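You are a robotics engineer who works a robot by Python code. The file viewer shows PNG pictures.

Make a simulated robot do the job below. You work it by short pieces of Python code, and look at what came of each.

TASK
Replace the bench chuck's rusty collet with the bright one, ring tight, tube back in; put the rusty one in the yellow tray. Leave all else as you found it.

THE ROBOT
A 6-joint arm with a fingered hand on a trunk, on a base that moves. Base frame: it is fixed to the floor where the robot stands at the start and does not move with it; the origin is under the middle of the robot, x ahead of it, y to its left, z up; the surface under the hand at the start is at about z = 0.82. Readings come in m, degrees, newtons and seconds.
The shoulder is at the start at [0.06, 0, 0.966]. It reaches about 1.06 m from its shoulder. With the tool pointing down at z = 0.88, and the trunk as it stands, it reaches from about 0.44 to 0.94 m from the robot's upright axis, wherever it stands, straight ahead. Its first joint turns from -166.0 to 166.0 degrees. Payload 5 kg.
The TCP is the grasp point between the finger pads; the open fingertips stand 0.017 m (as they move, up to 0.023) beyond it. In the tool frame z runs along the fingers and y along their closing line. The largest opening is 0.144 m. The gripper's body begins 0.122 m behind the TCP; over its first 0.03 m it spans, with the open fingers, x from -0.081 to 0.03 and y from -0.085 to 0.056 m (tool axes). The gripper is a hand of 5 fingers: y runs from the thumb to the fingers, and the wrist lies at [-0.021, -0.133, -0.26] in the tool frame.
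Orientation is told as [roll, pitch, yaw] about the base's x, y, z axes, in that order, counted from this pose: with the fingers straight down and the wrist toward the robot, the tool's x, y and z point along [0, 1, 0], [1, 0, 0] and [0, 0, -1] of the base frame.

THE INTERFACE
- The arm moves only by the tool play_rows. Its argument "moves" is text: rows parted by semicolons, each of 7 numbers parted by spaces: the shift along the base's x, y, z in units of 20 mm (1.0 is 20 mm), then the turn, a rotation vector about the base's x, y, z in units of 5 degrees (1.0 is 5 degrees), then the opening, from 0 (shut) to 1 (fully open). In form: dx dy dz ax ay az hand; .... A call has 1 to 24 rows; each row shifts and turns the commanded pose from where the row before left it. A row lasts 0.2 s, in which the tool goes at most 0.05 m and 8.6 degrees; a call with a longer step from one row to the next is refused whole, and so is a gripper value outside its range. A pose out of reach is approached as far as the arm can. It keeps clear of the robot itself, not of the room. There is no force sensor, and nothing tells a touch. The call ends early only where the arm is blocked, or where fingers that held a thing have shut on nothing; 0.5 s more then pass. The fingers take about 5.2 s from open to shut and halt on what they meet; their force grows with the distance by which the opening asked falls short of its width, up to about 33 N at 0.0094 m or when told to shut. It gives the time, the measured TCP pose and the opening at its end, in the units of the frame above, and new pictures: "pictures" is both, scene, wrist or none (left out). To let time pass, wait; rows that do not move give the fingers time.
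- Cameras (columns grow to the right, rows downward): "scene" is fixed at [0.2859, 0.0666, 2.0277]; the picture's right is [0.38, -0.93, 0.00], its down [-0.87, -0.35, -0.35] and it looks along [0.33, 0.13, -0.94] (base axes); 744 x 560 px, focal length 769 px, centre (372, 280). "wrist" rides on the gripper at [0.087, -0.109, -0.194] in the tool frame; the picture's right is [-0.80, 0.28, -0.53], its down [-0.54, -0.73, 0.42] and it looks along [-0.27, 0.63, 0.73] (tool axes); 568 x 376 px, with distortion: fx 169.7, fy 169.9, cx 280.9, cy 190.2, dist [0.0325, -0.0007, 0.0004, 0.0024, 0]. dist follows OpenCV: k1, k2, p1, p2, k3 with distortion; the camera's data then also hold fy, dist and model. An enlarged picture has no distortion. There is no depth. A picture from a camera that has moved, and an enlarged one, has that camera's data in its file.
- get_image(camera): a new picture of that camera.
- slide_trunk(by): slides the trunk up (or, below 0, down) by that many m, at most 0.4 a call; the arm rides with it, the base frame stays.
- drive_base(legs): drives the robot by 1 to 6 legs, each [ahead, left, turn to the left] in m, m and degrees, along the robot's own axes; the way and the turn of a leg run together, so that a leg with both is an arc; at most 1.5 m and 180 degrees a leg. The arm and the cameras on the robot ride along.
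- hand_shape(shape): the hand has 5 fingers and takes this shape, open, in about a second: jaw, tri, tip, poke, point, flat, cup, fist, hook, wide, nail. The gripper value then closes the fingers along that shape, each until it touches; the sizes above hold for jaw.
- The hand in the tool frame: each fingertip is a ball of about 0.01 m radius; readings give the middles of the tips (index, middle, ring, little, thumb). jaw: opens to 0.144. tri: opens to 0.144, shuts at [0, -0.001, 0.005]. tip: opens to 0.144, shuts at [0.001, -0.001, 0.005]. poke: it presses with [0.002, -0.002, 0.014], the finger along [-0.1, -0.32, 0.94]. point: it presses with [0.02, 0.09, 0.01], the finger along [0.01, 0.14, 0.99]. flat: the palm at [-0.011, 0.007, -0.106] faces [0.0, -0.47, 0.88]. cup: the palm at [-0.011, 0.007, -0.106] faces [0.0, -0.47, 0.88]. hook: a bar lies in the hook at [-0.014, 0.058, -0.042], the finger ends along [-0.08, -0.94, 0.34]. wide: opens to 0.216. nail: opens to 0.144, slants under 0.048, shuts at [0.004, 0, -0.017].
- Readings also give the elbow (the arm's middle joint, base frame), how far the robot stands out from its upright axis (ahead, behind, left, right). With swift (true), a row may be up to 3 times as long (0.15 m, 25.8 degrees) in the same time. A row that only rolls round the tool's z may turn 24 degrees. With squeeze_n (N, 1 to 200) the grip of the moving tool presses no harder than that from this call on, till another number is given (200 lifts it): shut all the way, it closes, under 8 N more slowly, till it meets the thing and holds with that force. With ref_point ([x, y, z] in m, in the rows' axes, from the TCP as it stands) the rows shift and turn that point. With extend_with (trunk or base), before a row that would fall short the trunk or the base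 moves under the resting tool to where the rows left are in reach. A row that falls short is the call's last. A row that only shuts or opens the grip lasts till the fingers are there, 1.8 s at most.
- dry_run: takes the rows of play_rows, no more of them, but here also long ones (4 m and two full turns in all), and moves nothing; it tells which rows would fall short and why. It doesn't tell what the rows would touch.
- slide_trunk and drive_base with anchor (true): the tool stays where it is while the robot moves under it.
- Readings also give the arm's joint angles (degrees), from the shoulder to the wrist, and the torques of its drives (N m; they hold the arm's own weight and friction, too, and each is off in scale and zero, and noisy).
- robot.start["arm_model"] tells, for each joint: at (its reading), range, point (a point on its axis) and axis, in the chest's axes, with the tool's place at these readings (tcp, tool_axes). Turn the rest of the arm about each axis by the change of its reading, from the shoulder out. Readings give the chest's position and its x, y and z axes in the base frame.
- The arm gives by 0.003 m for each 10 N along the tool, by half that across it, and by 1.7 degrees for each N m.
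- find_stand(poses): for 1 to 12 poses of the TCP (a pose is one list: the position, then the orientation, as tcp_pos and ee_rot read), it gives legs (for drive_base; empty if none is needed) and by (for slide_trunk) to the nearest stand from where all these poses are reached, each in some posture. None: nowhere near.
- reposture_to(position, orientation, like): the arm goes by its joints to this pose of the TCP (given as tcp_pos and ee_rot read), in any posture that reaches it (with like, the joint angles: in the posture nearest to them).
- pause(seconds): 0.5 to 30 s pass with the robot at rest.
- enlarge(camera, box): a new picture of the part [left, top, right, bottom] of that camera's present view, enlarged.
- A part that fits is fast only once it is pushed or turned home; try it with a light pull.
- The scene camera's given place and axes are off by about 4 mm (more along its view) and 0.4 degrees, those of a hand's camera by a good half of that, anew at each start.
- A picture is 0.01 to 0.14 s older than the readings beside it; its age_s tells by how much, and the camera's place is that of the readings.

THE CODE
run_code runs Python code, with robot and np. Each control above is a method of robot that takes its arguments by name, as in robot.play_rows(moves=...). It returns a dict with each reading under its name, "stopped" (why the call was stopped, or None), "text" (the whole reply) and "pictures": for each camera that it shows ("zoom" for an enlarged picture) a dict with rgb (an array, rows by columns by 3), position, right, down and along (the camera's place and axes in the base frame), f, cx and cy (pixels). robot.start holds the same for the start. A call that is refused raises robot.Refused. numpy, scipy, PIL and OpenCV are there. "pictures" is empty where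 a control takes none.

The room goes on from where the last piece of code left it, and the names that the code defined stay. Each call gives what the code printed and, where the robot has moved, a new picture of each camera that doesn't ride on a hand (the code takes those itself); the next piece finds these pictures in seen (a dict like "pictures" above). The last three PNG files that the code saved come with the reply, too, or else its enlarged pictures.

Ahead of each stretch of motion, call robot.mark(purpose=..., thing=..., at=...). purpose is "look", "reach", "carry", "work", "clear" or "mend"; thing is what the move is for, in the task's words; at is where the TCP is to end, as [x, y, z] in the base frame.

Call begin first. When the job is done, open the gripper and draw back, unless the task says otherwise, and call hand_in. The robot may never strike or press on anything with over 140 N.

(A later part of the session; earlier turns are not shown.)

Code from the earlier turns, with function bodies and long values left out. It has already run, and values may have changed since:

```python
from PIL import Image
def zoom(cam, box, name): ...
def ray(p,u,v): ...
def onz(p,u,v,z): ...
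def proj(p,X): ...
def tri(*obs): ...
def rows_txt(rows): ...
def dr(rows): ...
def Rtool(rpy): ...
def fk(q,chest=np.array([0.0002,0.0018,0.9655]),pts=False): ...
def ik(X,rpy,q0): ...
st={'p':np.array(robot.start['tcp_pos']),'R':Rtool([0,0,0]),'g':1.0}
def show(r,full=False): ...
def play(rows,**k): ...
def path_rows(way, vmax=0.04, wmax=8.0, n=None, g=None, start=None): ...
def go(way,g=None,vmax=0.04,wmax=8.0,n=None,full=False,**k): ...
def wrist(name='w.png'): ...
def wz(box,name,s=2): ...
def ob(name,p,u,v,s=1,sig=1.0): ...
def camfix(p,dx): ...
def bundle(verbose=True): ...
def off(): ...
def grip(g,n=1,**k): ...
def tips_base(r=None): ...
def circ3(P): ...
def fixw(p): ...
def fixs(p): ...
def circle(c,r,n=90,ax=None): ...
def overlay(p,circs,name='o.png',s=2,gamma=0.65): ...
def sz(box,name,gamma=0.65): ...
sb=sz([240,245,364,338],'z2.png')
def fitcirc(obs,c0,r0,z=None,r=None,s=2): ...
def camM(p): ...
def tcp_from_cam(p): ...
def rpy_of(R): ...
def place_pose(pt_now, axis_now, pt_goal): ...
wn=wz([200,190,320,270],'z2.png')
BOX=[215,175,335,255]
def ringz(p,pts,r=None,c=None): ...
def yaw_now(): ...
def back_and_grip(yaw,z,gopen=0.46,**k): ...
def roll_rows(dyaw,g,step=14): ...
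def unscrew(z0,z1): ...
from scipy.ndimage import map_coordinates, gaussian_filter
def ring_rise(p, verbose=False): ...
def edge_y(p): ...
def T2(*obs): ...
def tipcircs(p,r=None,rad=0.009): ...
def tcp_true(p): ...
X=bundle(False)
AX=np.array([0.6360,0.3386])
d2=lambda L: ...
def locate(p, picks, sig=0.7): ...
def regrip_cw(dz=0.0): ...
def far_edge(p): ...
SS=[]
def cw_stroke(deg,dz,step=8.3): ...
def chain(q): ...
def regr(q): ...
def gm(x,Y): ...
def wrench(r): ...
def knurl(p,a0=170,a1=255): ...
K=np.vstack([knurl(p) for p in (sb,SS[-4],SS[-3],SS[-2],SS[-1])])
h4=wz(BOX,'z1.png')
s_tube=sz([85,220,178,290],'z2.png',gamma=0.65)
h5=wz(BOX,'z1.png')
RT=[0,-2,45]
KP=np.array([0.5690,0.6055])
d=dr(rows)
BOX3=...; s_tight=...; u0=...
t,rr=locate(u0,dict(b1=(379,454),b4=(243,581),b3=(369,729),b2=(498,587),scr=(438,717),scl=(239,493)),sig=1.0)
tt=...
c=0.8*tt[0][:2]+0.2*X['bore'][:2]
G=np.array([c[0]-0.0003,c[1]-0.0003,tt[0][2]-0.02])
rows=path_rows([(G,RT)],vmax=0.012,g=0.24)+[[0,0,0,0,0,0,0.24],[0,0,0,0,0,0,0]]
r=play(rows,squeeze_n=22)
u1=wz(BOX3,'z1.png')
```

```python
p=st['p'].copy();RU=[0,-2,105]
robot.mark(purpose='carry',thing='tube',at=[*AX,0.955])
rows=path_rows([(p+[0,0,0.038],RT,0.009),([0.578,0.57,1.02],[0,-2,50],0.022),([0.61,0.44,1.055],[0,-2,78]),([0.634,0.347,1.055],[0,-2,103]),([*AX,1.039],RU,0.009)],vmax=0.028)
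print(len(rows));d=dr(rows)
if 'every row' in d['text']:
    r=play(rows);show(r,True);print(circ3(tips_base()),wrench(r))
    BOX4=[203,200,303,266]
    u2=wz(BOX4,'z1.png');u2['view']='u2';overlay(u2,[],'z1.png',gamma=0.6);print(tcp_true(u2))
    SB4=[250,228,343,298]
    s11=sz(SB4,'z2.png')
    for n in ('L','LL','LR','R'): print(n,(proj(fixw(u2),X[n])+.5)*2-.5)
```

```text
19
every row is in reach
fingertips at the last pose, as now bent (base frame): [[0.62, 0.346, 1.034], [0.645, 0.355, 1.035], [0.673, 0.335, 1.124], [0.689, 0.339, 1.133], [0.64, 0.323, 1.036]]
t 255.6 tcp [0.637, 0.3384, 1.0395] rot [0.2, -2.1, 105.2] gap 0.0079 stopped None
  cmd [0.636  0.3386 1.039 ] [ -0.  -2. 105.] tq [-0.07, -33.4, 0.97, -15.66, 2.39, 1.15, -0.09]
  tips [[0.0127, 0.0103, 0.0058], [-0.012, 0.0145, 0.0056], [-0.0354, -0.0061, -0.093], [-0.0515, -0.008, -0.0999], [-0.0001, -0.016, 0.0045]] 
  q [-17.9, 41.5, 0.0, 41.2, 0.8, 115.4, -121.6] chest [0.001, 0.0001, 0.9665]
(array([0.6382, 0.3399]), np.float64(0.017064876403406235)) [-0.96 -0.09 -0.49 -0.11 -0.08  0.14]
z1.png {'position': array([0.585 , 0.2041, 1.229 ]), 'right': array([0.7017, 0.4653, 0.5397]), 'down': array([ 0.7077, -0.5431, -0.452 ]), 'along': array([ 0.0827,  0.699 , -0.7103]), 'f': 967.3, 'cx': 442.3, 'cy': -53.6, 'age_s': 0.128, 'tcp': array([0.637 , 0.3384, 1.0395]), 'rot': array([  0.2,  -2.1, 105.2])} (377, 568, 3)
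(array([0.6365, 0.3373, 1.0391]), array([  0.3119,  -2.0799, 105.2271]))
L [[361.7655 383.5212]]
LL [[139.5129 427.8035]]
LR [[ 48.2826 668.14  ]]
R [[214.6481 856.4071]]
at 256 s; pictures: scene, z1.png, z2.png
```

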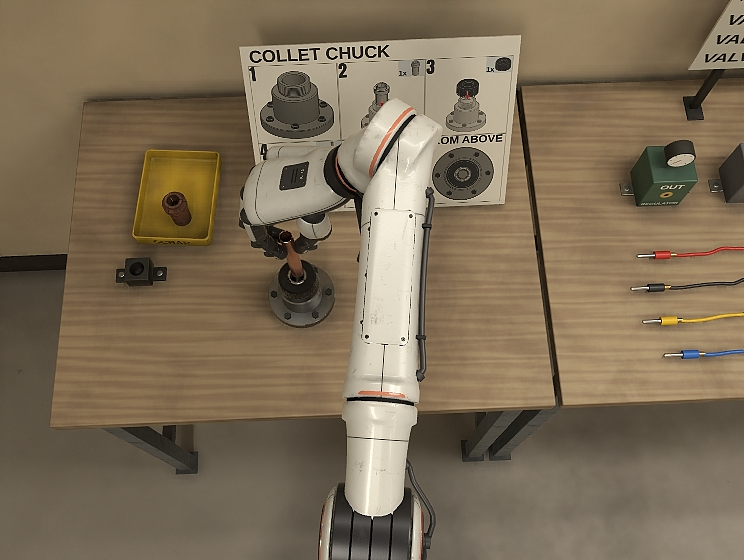

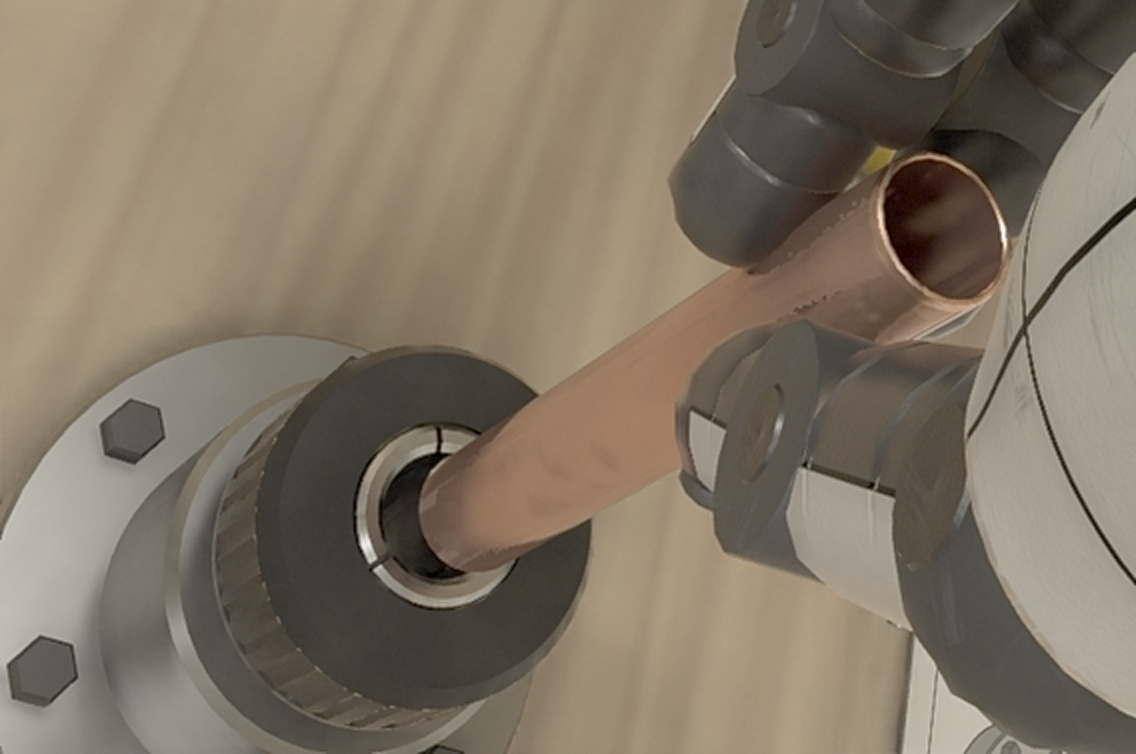

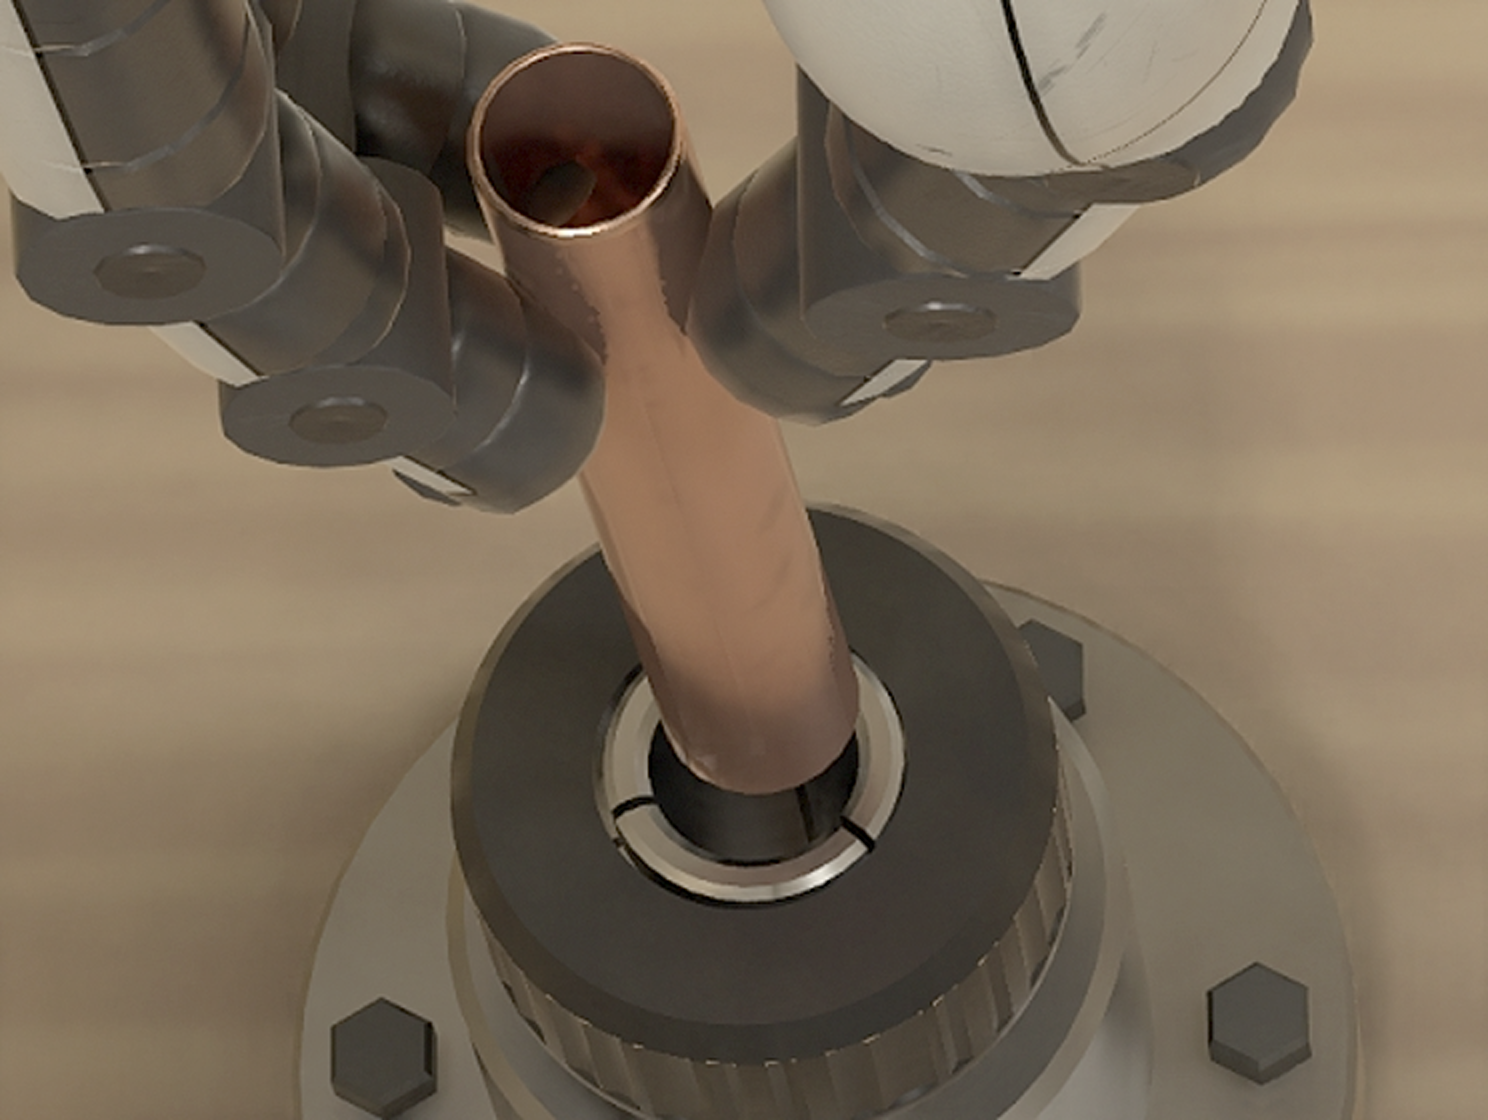

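```python
t,rr=locate(u2,dict(LL=(135,428),LR=(46,667)))
e=fitcirc([(s11,[(666,730),(685,763),(715,786),(755,795),(800,785),(835,760),(857,718)]),(u2,[(436,464),(422,485),(418,512),(425,543),(445,565),(472,573),(500,567)])],[0.636,0.339,0.93],0.009);print('end',e)
tp=fitcirc([(s11,[(469,145),(500,73),(578,41),(650,66),(684,135),(653,208),(575,239),(500,212)]),(u2,[(872,215),(887,172),(928,151),(980,175),(1011,240),(997,288),(957,307),(900,280)])],[0.636,0.339,1.06],0.009);print('top',tp)
bo=fitcirc([(s11,[(648,768),(660,725),(670,828),(705,855),(750,866),(805,853),(840,820),(859,765)]),(u2,[(379,515),(390,478),(415,457),(385,548),(408,573),(437,581),(462,576)])],[0.636,0.339,0.917],0.01);print('bore',bo)
```

```text
locate chi2 2.6 [ 0.0003  0.0001 -0.     -0.0001  0.0006 -0.    ]
  true tcp (array([0.6369, 0.3374, 1.0394]), array([  0.2839,  -2.0923, 105.2109])) read [0.637  0.3384 1.0395] cmd [0.636  0.3386 1.039 ]
end (array([0.6379, 0.337 , 0.9286, 0.0095]), 0.00018)
top (array([0.6379, 0.3415, 1.058 , 0.0094]), 0.00015)
bore (array([0.6361, 0.3384, 0.9147, 0.0103]), 0.00013)
at 256 s; pictures: none, as the robot has not moved
```

```python
end=e[0][:3];top=tp[0][:3]
pA,rA=place_pose(end,top-end,[bo[0][0],bo[0][1],0.9205]);print(pA,rA)
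r=go([(pA,rA,0.003)],wmax=1,full=True);print(wrench(r))
u3=wz(BOX4,'z1.png');u3['view']='u3';overlay(u3,[],'z1.png',gamma=0.6);print(tcp_true(u3))
s12=sz(SB4,'z2.png')
```

```text
[0.6341 0.3361 1.0309] [ -0.5197  -3.9    105.0267]
t 257.1 tcp [0.6341, 0.334, 1.0305] rot [-0.4, -3.7, 105.3] gap 0.0079 stopped None
  cmd [0.6341 0.3361 1.0309] [ -0.52  -3.9  105.03] tq [0.97, -32.7, 0.12, -16.05, 2.7, 1.06, 0.02]
  tips [[0.0127, 0.0103, 0.0058], [-0.012, 0.0145, 0.0056], [-0.0354, -0.0061, -0.093], [-0.0515, -0.008, -0.0999], [-0.0001, -0.016, 0.0045]] 
  q [-17.1, 38.9, 0.0, 47.2, 4.5, 111.4, -122.7] chest [0.001, 0.0001, 0.9665]
[ 0.48 -0.38 -0.    0.15  0.08 -0.03]
z1.png {'position': array([0.5824, 0.1958, 1.216 ]), 'right': array([0.6978, 0.4487, 0.5584]), 'down': array([ 0.7113, -0.5269, -0.4653]), 'along': array([ 0.0853,  0.7218, -0.6868]), 'f': 967.3, 'cx': 442.3, 'cy': -53.6, 'age_s': 0.105, 'tcp': array([0.6341, 0.334 , 1.0305]), 'rot': array([ -0.4,  -3.7, 105.3])} (377, 568, 3)
(array([0.6347, 0.3351, 1.0308]), array([ -0.4897,  -3.7866, 105.3729]))
at 257 s; pictures: scene, z1.png, z2.png
```

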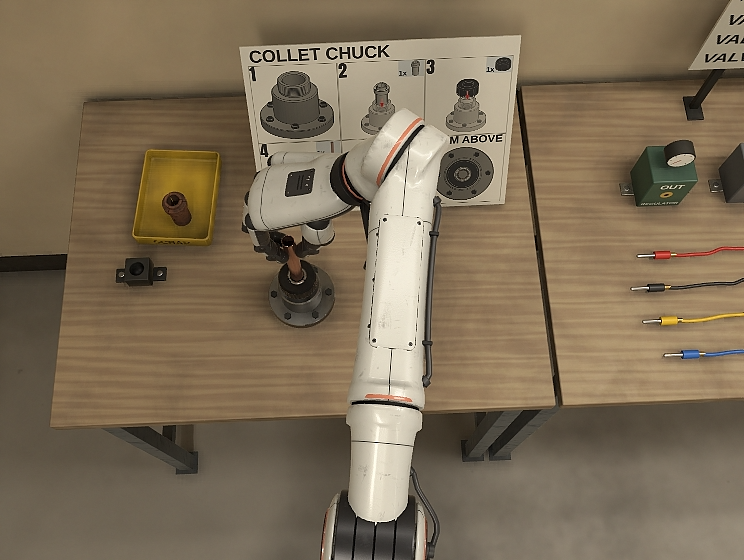

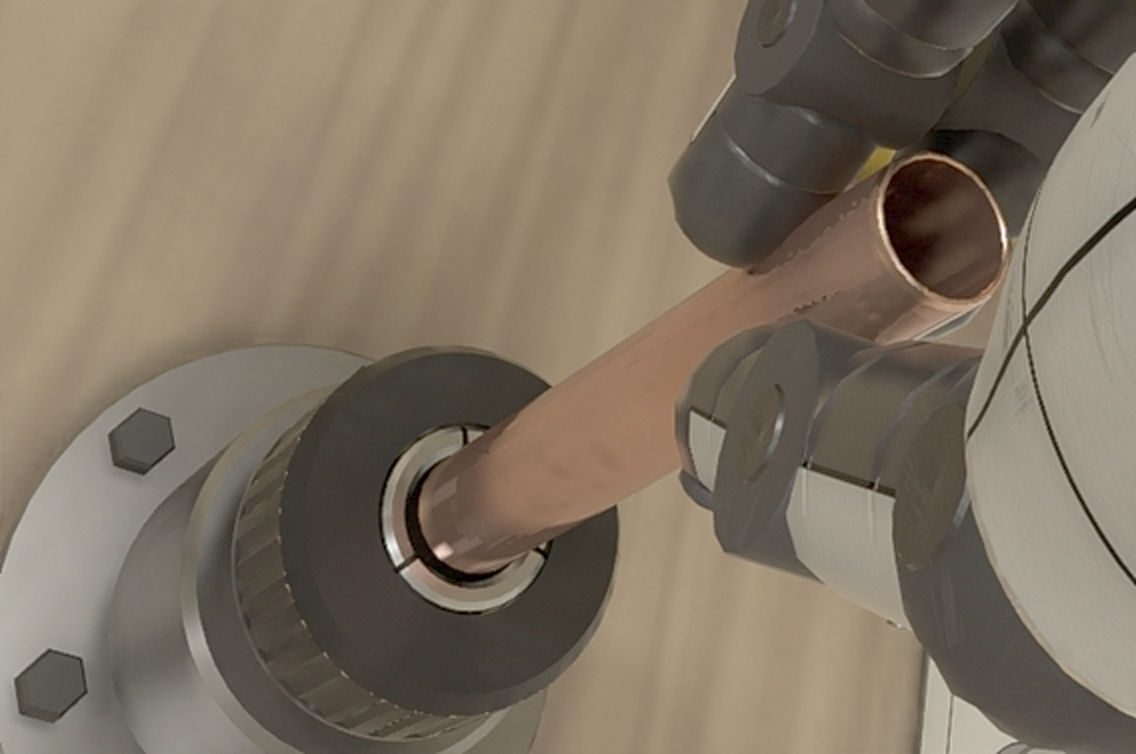

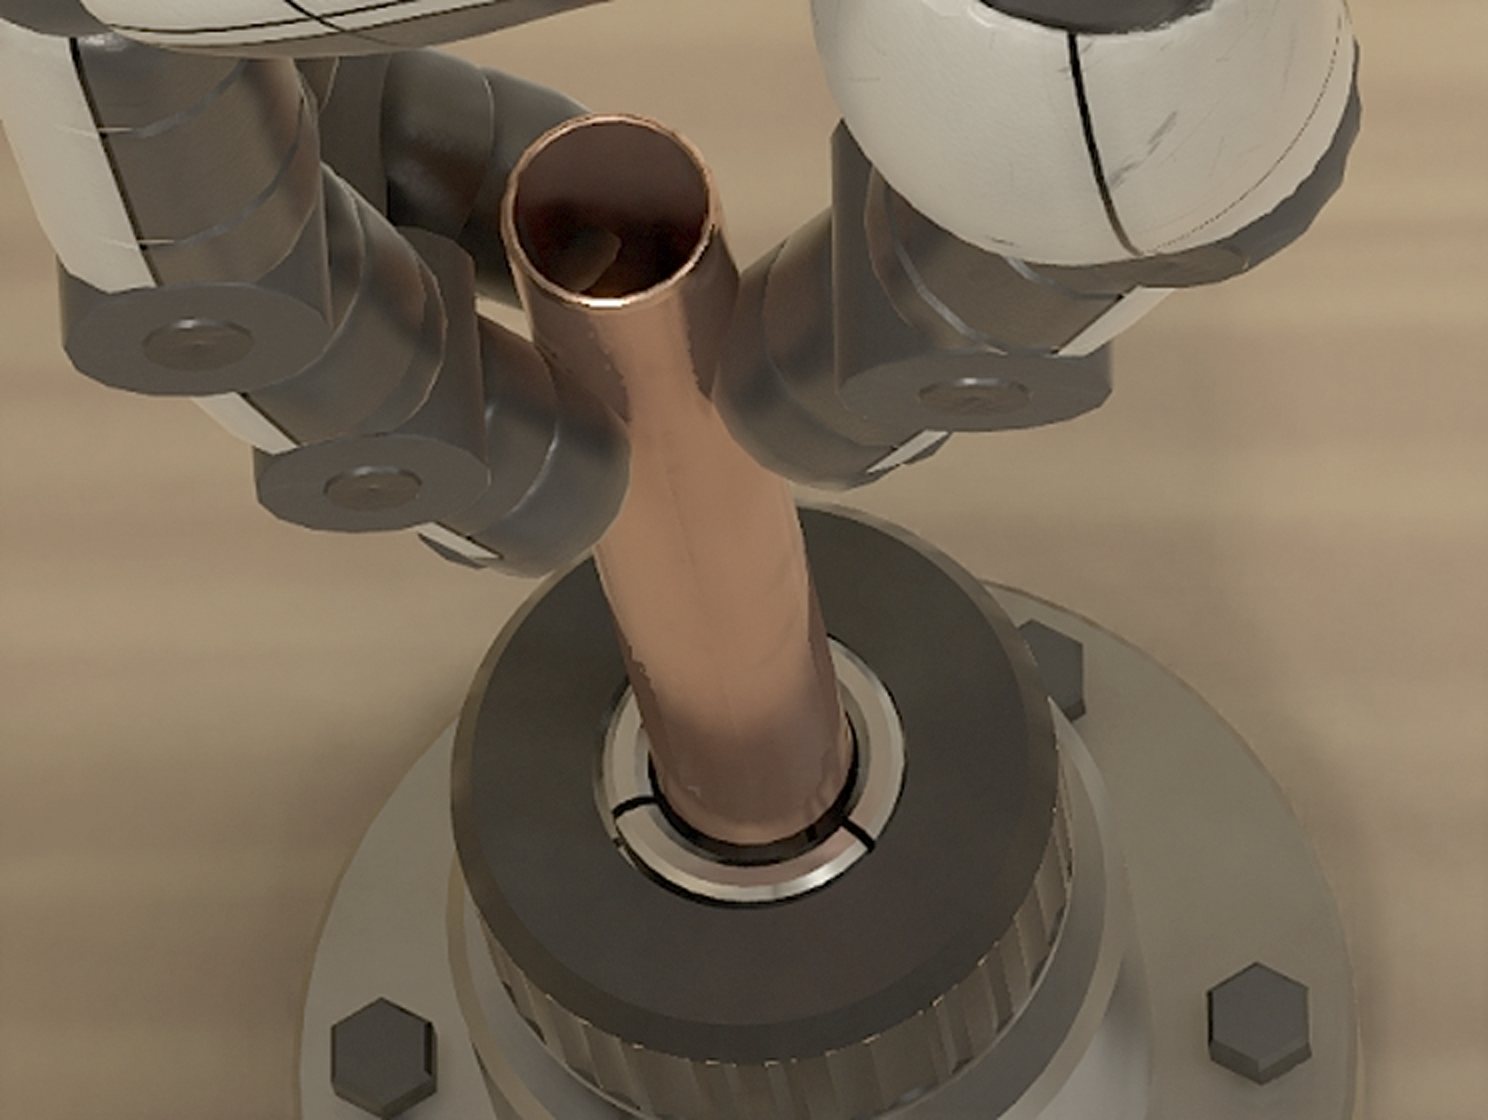

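```python
t,rr=locate(u3,dict(LL=(144,437),LR=(54,682)))
e=fitcirc([(s12,[(657,775),(676,810),(708,835),(750,845),(795,835),(830,808),(852,760)]),(u3,[(436,464),(422,485),(418,512),(425,543),(445,565),(472,573),(500,567)])],[0.636,0.339,0.93],0.009);print('end',e)
tp=fitcirc([(s12,[(502,215),(533,143),(612,112),(685,137),(718,207),(686,279),(608,309),(534,282)]),(u3,[(872,215),(887,172),(928,151),(980,175),(1011,240),(997,288),(957,307),(900,280)])],[0.636,0.339,1.06],0.009);print('top',tp)
dxy=bo[0][:2]-e[0][:2];print(dxy);assert np.linalg.norm(dxy)<0.0015
p=st['p']+[*dxy,0]
r=go([(p+[0,0,-0.002],rA,0.002),(p+[0,0,-0.014],rA,0.0025)]);w=wrench(r);print(w)
if w[2]>-3:
    r=go([(p+[0,0,-0.066],rA,0.007),(p+[0,0,-0.075],rA,0.003)],full=True);w=wrench(r);print(w)
u4=wz(BOX4,'z1.png');u4['view']='u4';overlay(u4,[],'z1.png',gamma=0.6);print(tcp_true(u4))
s13=sz([240,245,364,338],'z2.png')
```

```text
locate chi2 3.2 [-0.0006 -0.0003 -0.0002  0.0002 -0.0009  0.0006]
  true tcp (array([0.6339, 0.3348, 1.0307]), array([ -0.4287,  -3.7771, 105.3776])) read [0.6341 0.334  1.0305] cmd [0.6341 0.3361 1.0309]
end (array([0.6352, 0.3373, 0.9208, 0.0095]), 0.00023)
top (array([0.6355, 0.3384, 1.0493, 0.0095]), 0.00052)
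[0.0008 0.001 ]
t 259.1 tcp [0.6348, 0.3357, 1.0173] rot [-0.3, -3.7, 105.3] gap 0.0074 stopped None
  cmd [0.635  0.3372 1.0169] [ -0.52  -3.9  105.03] tq [0.76, -33.09, 0.72, -16.05, 2.74, 0.99, 0.0]
[ 0.39 -0.09  0.15  0.12 -0.01 -0.06]
t 261.9 tcp [0.6347, 0.3375, 0.9572] rot [-0.4, -3.6, 105.3] gap 0.007 stopped None
  cmd [0.635  0.3372 0.9559] [ -0.52  -3.9  105.03] tq [0.63, -32.67, 0.5, -15.93, 2.69, 1.15, -0.01]
  tips [[0.0122, 0.0102, 0.0053], [-0.012, 0.0145, 0.0056], [-0.0354, -0.0061, -0.093], [-0.0515, -0.008, -0.0999], [-0.0001, -0.016, 0.0045]] 
  q [-17.2, 37.9, 0.0, 59.2, 10.4, 99.8, -124.3] chest [0.0009, 0.0, 0.9666]
[-0.03 -0.2   0.07  0.1  -0.01 -0.02]
z1.png {'position': array([0.5832, 0.1959, 1.1416]), 'right': array([0.6984, 0.4482, 0.558 ]), 'down': array([ 0.7105, -0.5279, -0.4652]), 'along': array([ 0.0861,  0.7214, -0.6871]), 'f': 967.3, 'cx': 442.3, 'cy': -53.6, 'age_s': 0.118, 'tcp': array([0.6347, 0.3375, 0.9572]), 'rot': array([ -0.4,  -3.6, 105.3])} (377, 568, 3)
(array([0.6357, 0.3351, 0.9564]), array([ -0.4719,  -3.7645, 105.3041]))
at 262 s; pictures: scene, z1.png, z2.png
```

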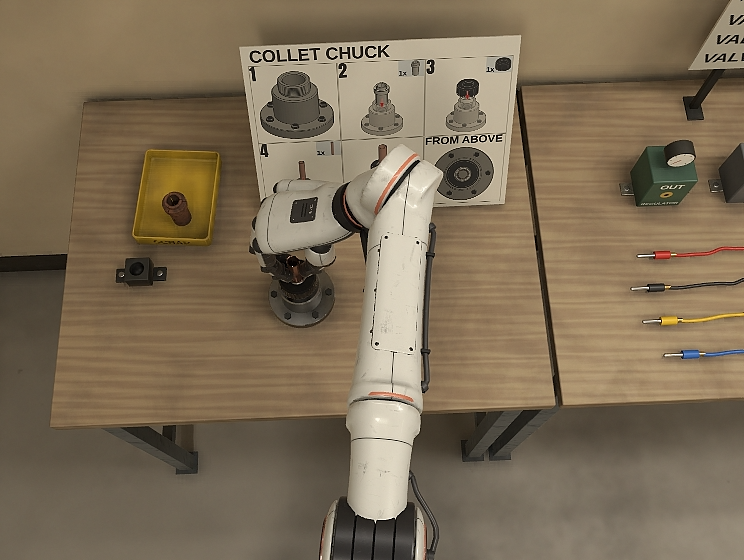

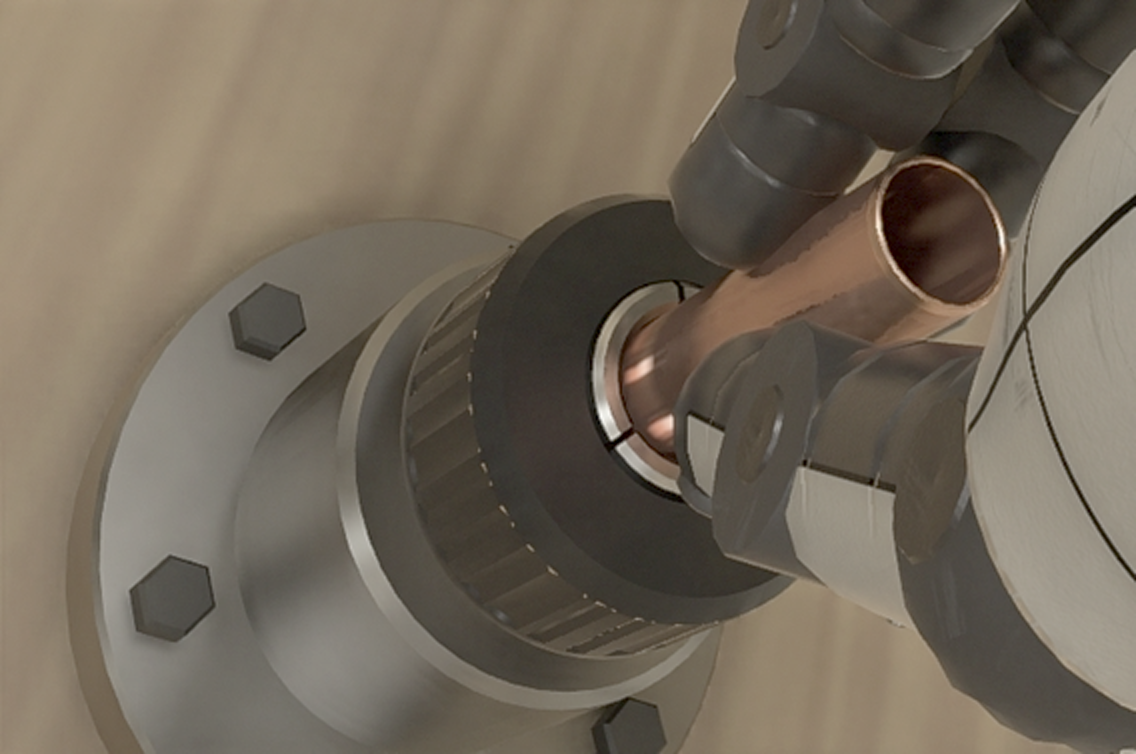

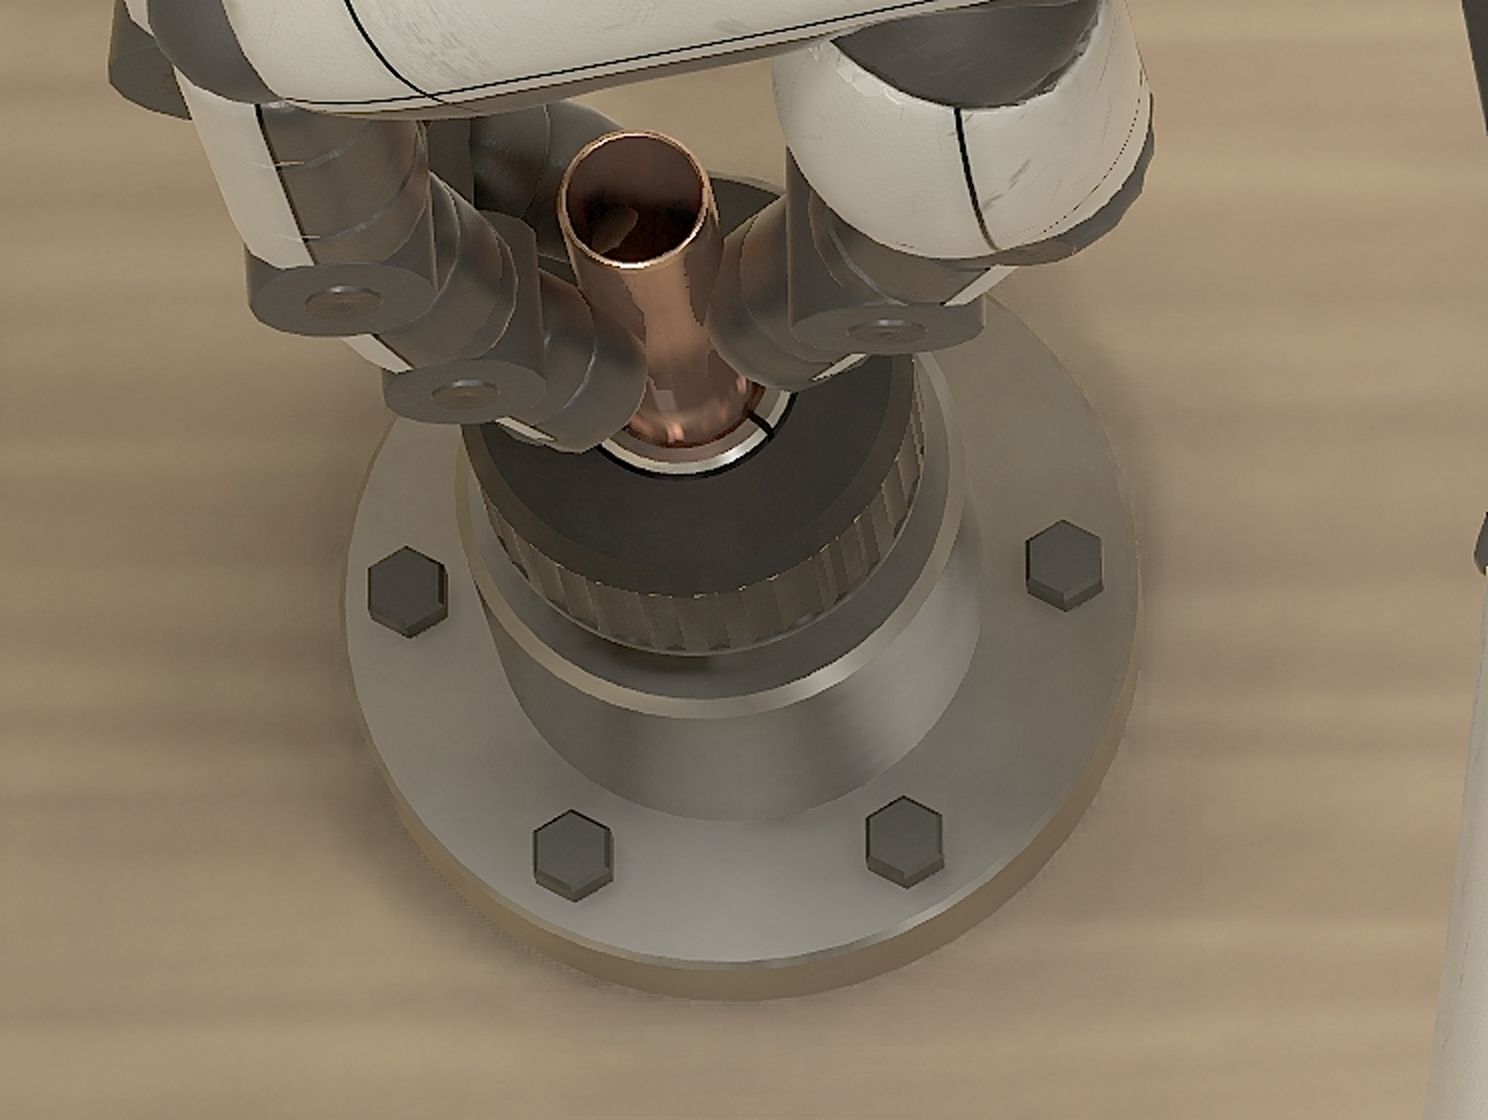

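```python
robot.mark(purpose='work',thing='tube',at=[*AX,0.954])
p=st['p'].copy()
r=go([(p+[0,-0.0007,-0.007],rA,0.002)],full=True);w=wrench(r);print(w)
u5=wz(BOX4,'z1.png');u5['view']='u5';overlay(u5,[],'z1.png',gamma=0.6);print(tcp_true(u5))
s14=sz([240,245,364,338],'z2.png')
```

```text
t 263.1 tcp [0.6343, 0.336, 0.9535] rot [-0.4, -3.7, 105.3] gap 0.007 stopped None
  cmd [0.635  0.3365 0.9489] [ -0.52  -3.9  105.03] tq [1.26, -28.06, 0.64, -11.97, 1.41, 0.04, -0.16]
  tips [[0.0122, 0.0102, 0.0053], [-0.0145, 0.0131, 0.0048], [-0.0354, -0.0061, -0.093], [-0.0515, -0.008, -0.0999], [-0.0001, -0.016, 0.0045]] 
  q [-17.1, 38.0, 0.0, 59.6, 10.7, 99.3, -124.5] chest [0.0005, -0.0001, 0.9667]
[ 0.17 -0.77 -8.56  0.25 -0.21 -0.19]
z1.png {'position': array([0.5826, 0.1962, 1.1385]), 'right': array([0.6975, 0.4488, 0.5587]), 'down': array([ 0.7115, -0.5269, -0.4649]), 'along': array([ 0.0858,  0.7217, -0.6869]), 'f': 967.3, 'cx': 442.3, 'cy': -53.6, 'age_s': 0.096, 'tcp': array([0.6343, 0.336 , 0.9535]), 'rot': array([ -0.4,  -3.7, 105.3])} (377, 568, 3)
(array([0.635 , 0.3355, 0.9534]), array([ -0.5178,  -3.7708, 105.373 ]))
at 263 s; pictures: scene, z1.png, z2.png
```

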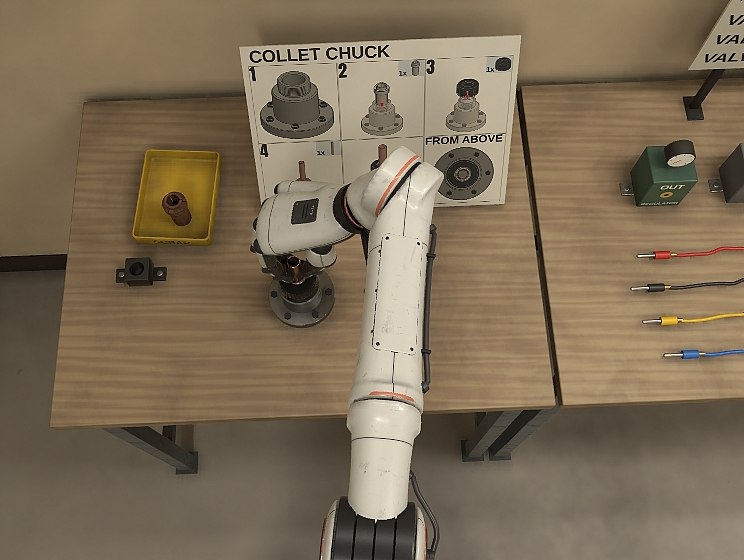

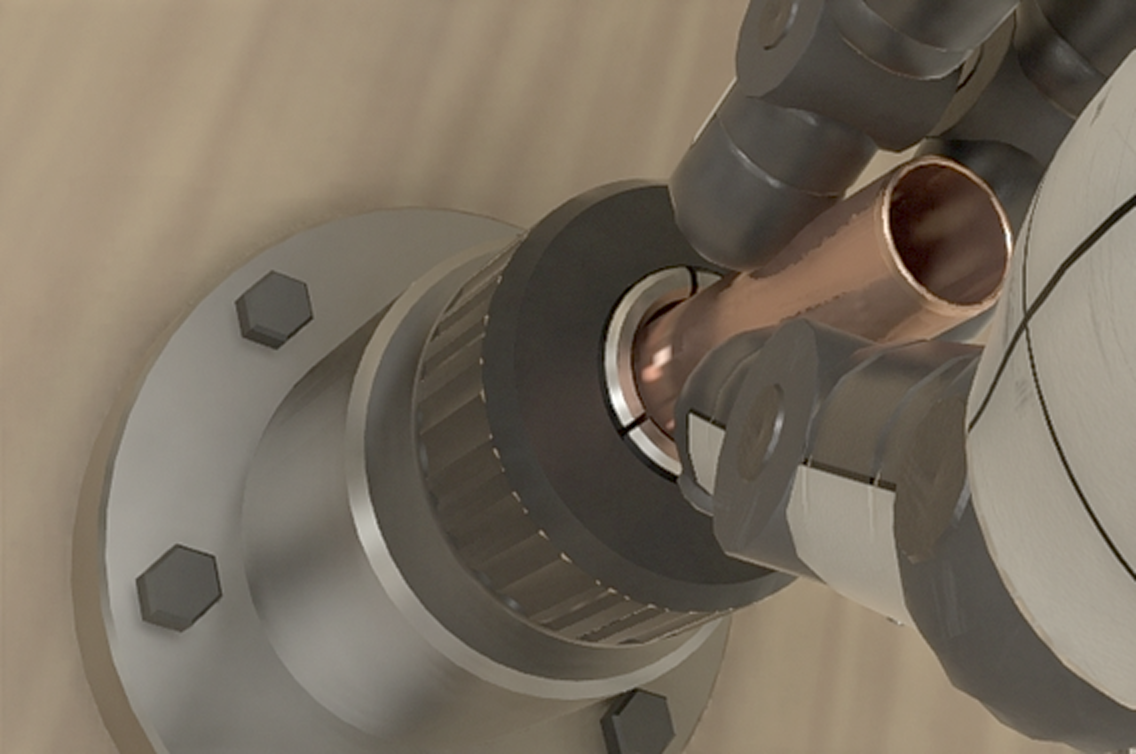

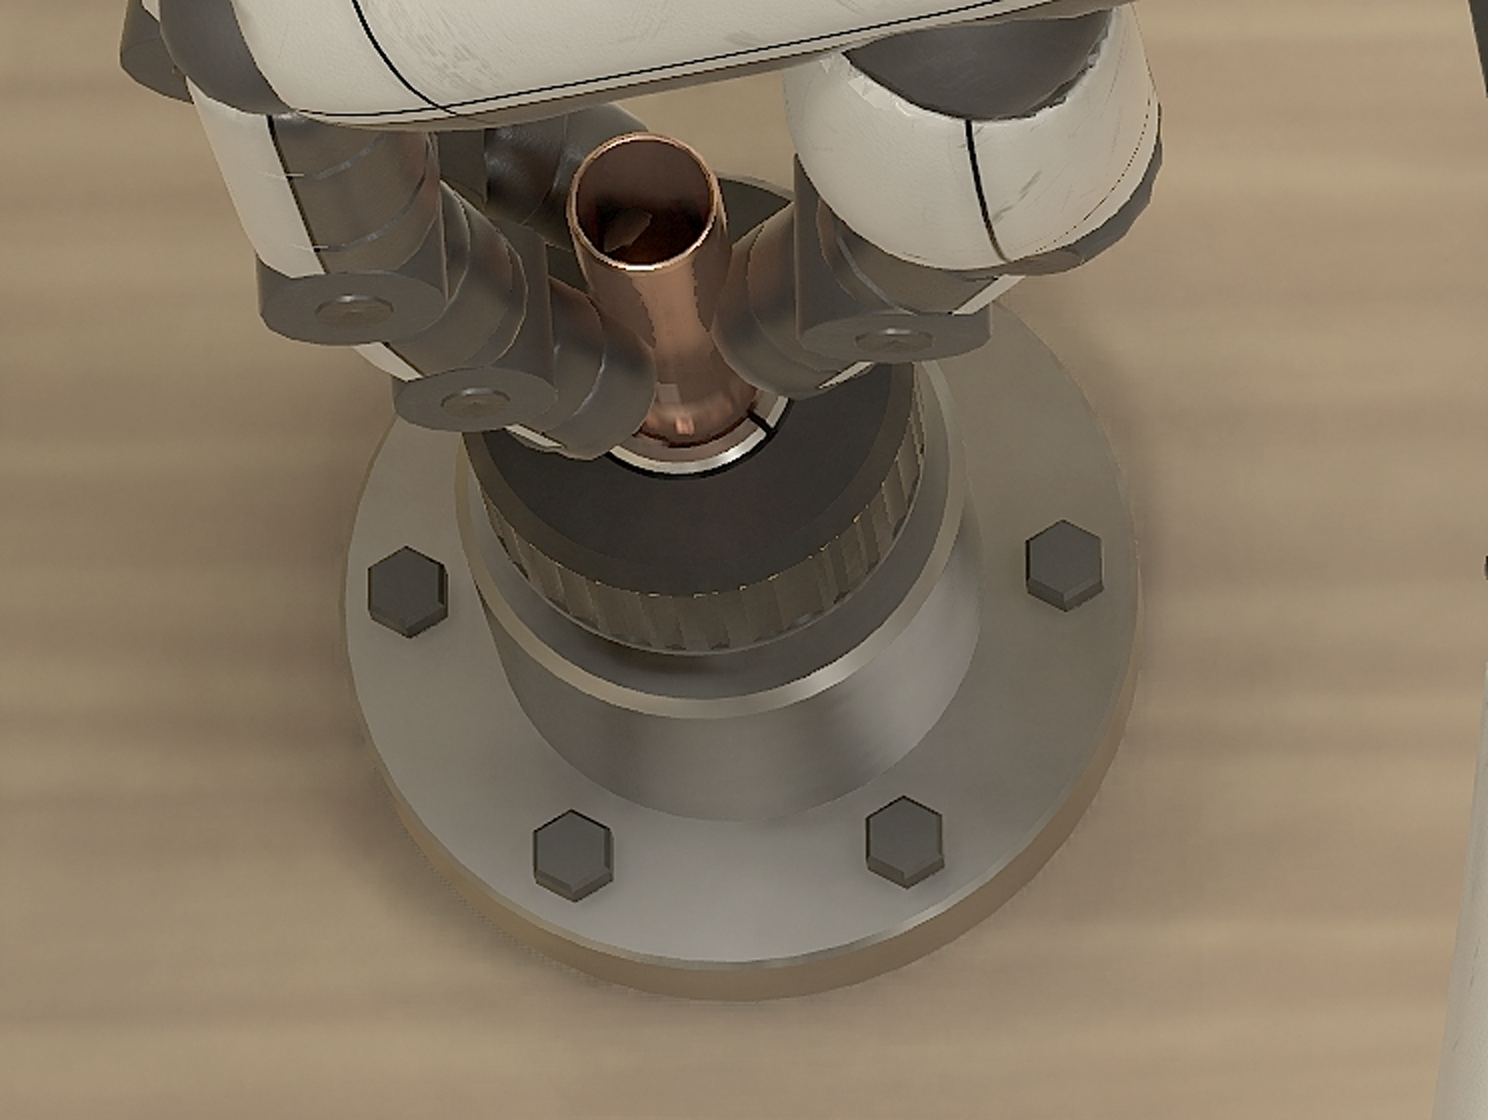

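```python
t,rr=locate(u5,dict(LL=(279,305),LR=(184,583)))
print('top now',fitcirc([(s14,[(567,207),(589,155),(645,131),(698,150),(720,198),(697,250),(642,272),(590,253)]),(u5,[(878,218),(893,175),(934,154),(986,178),(1016,243),(1003,292),(963,312),(906,284)])],[0.636,0.339,0.975],0.009))
print('orig',X['tube'],'now',T2((s14,644,201),(u5,948,233)))
p=st['p'].copy()
r=go([(p+[0,0,0.0065],rA,0.002)],full=True);w=wrench(r);print(w)
u6=wz(BOX4,'z1.png');u6['view']='u6';overlay(u6,[],'z1.png',gamma=0.6);print(tcp_true(u6))
s15=sz([240,245,364,338],'z2.png')
```

```text
locate chi2 0.6 [-0.0001 -0.0001 -0.0001  0.     -0.0002  0.0001]
  true tcp (array([0.6349, 0.3354, 0.9534]), array([ -0.5062,  -3.7701, 105.3729])) read [0.6343 0.336  0.9535] cmd [0.635  0.3365 0.9489]
top now (array([0.6364, 0.3383, 0.973 , 0.0095]), 0.00021)
orig [0.6355 0.3382 0.9745] now (array([0.6365, 0.3384, 0.9726]), [0.0001, 0.0001])
t 264.2 tcp [0.6347, 0.3358, 0.9534] rot [-0.3, -3.6, 105.3] gap 0.0073 stopped None
  cmd [0.635  0.3365 0.9554] [ -0.52  -3.9  105.03] tq [0.74, -32.85, 0.51, -15.86, 2.67, 0.92, -0.13]
  tips [[0.0122, 0.0102, 0.0053], [-0.0145, 0.0131, 0.0048], [-0.0354, -0.0061, -0.093], [-0.0515, -0.008, -0.0999], [-0.0001, -0.016, 0.0045]] 
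  q [-17.2, 38.1, 0.0, 59.2, 10.4, 99.7, -124.4] chest [0.0009, 0.0, 0.9665]
[ 0.58 -0.1  -0.15  0.14 -0.07  0.04]
z1.png {'position': array([0.5837, 0.196 , 1.1404]), 'right': array([0.7004, 0.4486, 0.555 ]), 'down': array([ 0.7087, -0.5292, -0.4666]), 'along': array([ 0.0843,  0.7201, -0.6886]), 'f': 967.3, 'cx': 442.3, 'cy': -53.6, 'age_s': 0.125, 'tcp': array([0.6347, 0.3358, 0.9534]), 'rot': array([ -0.3,  -3.6, 105.3])} (377, 568, 3)
(array([0.6357, 0.3348, 0.9548]), array([ -0.2686,  -3.7186, 105.2534]))
at 264 s; pictures: scene, z1.png, z2.png
```

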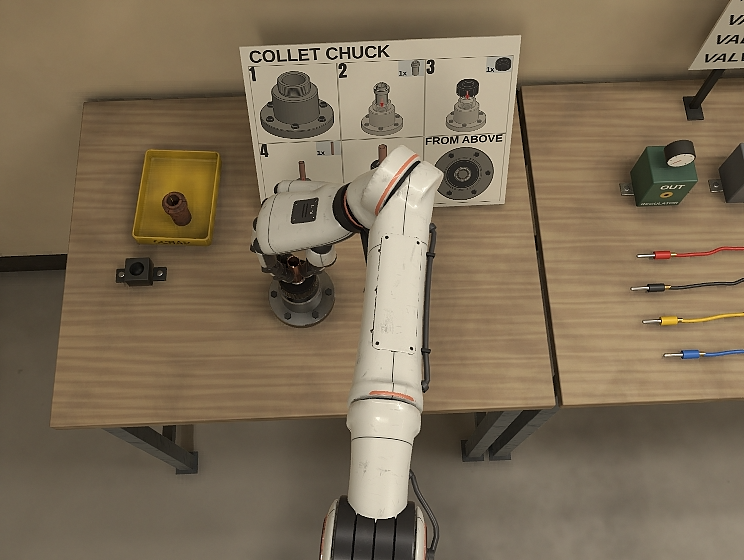

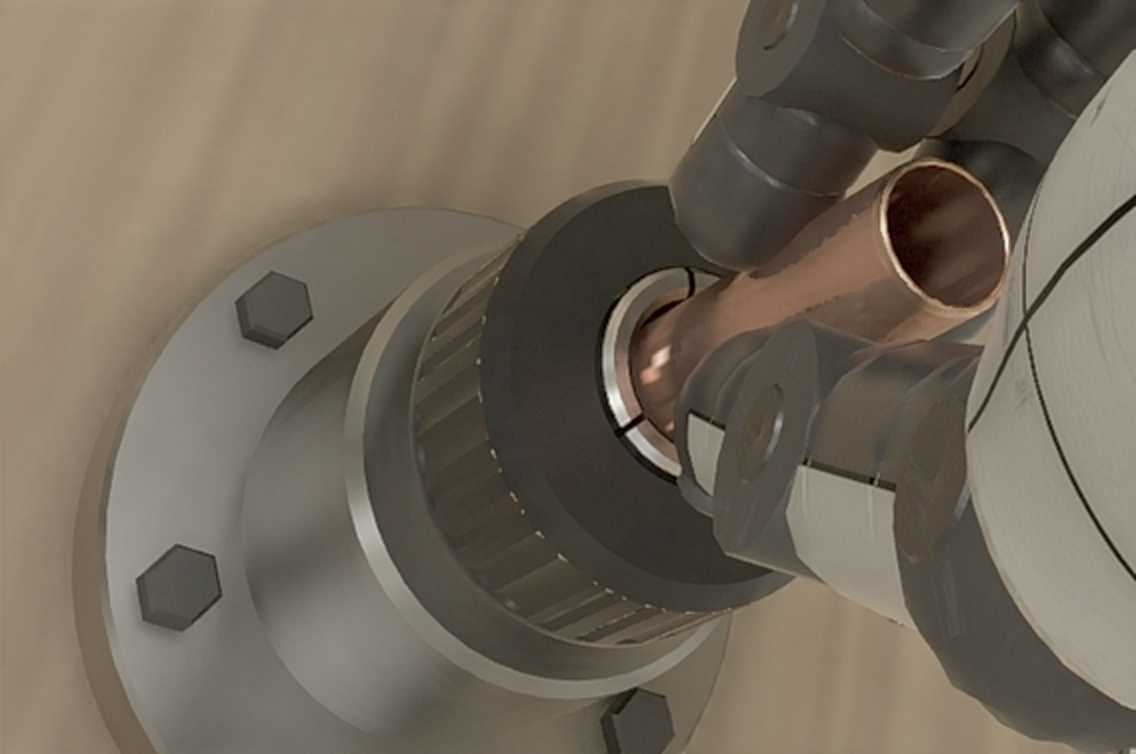

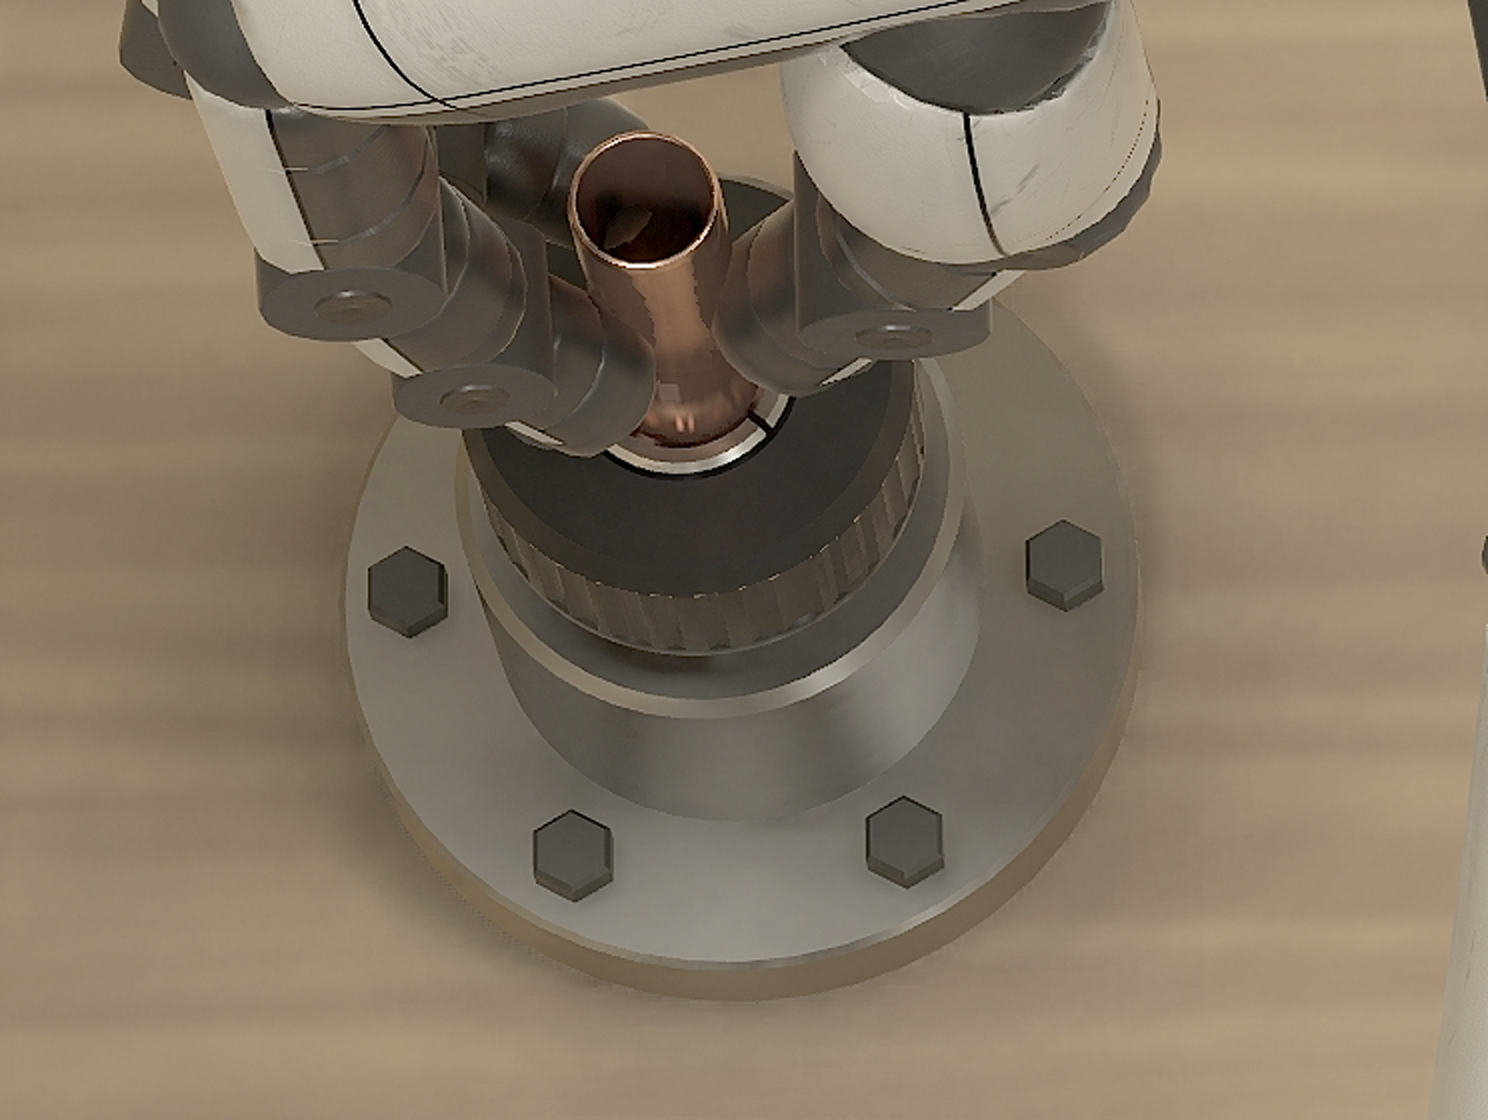

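```python
p=st['p'].copy()
r=go([(p+[0,0,0.0022],rA,0.002)],full=True);w=wrench(r);print(w)
u7=wz(BOX4,'z1.png');u7['view']='u7';overlay(u7,[],'z1.png',gamma=0.6);print(tcp_true(u7))
s16=sz([240,245,364,338],'z2.png')
```

```text
t 265.2 tcp [0.6339, 0.3354, 0.9593] rot [-0.3, -3.6, 105.3] gap 0.0078 stopped None
  cmd [0.635  0.3365 0.9576] [ -0.52  -3.9  105.03] tq [0.03, -32.95, 0.46, -17.04, 2.83, 0.92, -0.1]
  tips [[0.0122, 0.0102, 0.0053], [-0.0145, 0.0131, 0.0048], [-0.0354, -0.0061, -0.093], [-0.0515, -0.008, -0.0999], [-0.0001, -0.016, 0.0045]] 
  q [-17.2, 38.1, 0.0, 58.7, 10.1, 100.2, -124.2] chest [0.0009, 0.0, 0.9665]
[ 1.47  1.3   0.88 -0.1   0.01  0.08]
z1.png {'position': array([0.5839, 0.1961, 1.143 ]), 'right': array([0.6983, 0.4492, 0.5573]), 'down': array([ 0.7106, -0.5289, -0.4641]), 'along': array([ 0.0862,  0.72  , -0.6885]), 'f': 967.3, 'cx': 442.3, 'cy': -53.6, 'age_s': 0.104, 'tcp': array([0.6339, 0.3354, 0.9593]), 'rot': array([ -0.3,  -3.6, 105.3])} (377, 568, 3)
(array([0.6364, 0.3349, 0.9575]), array([ -0.452 ,  -3.6544, 105.2997]))
at 265 s; pictures: scene, z1.png, z2.png
```

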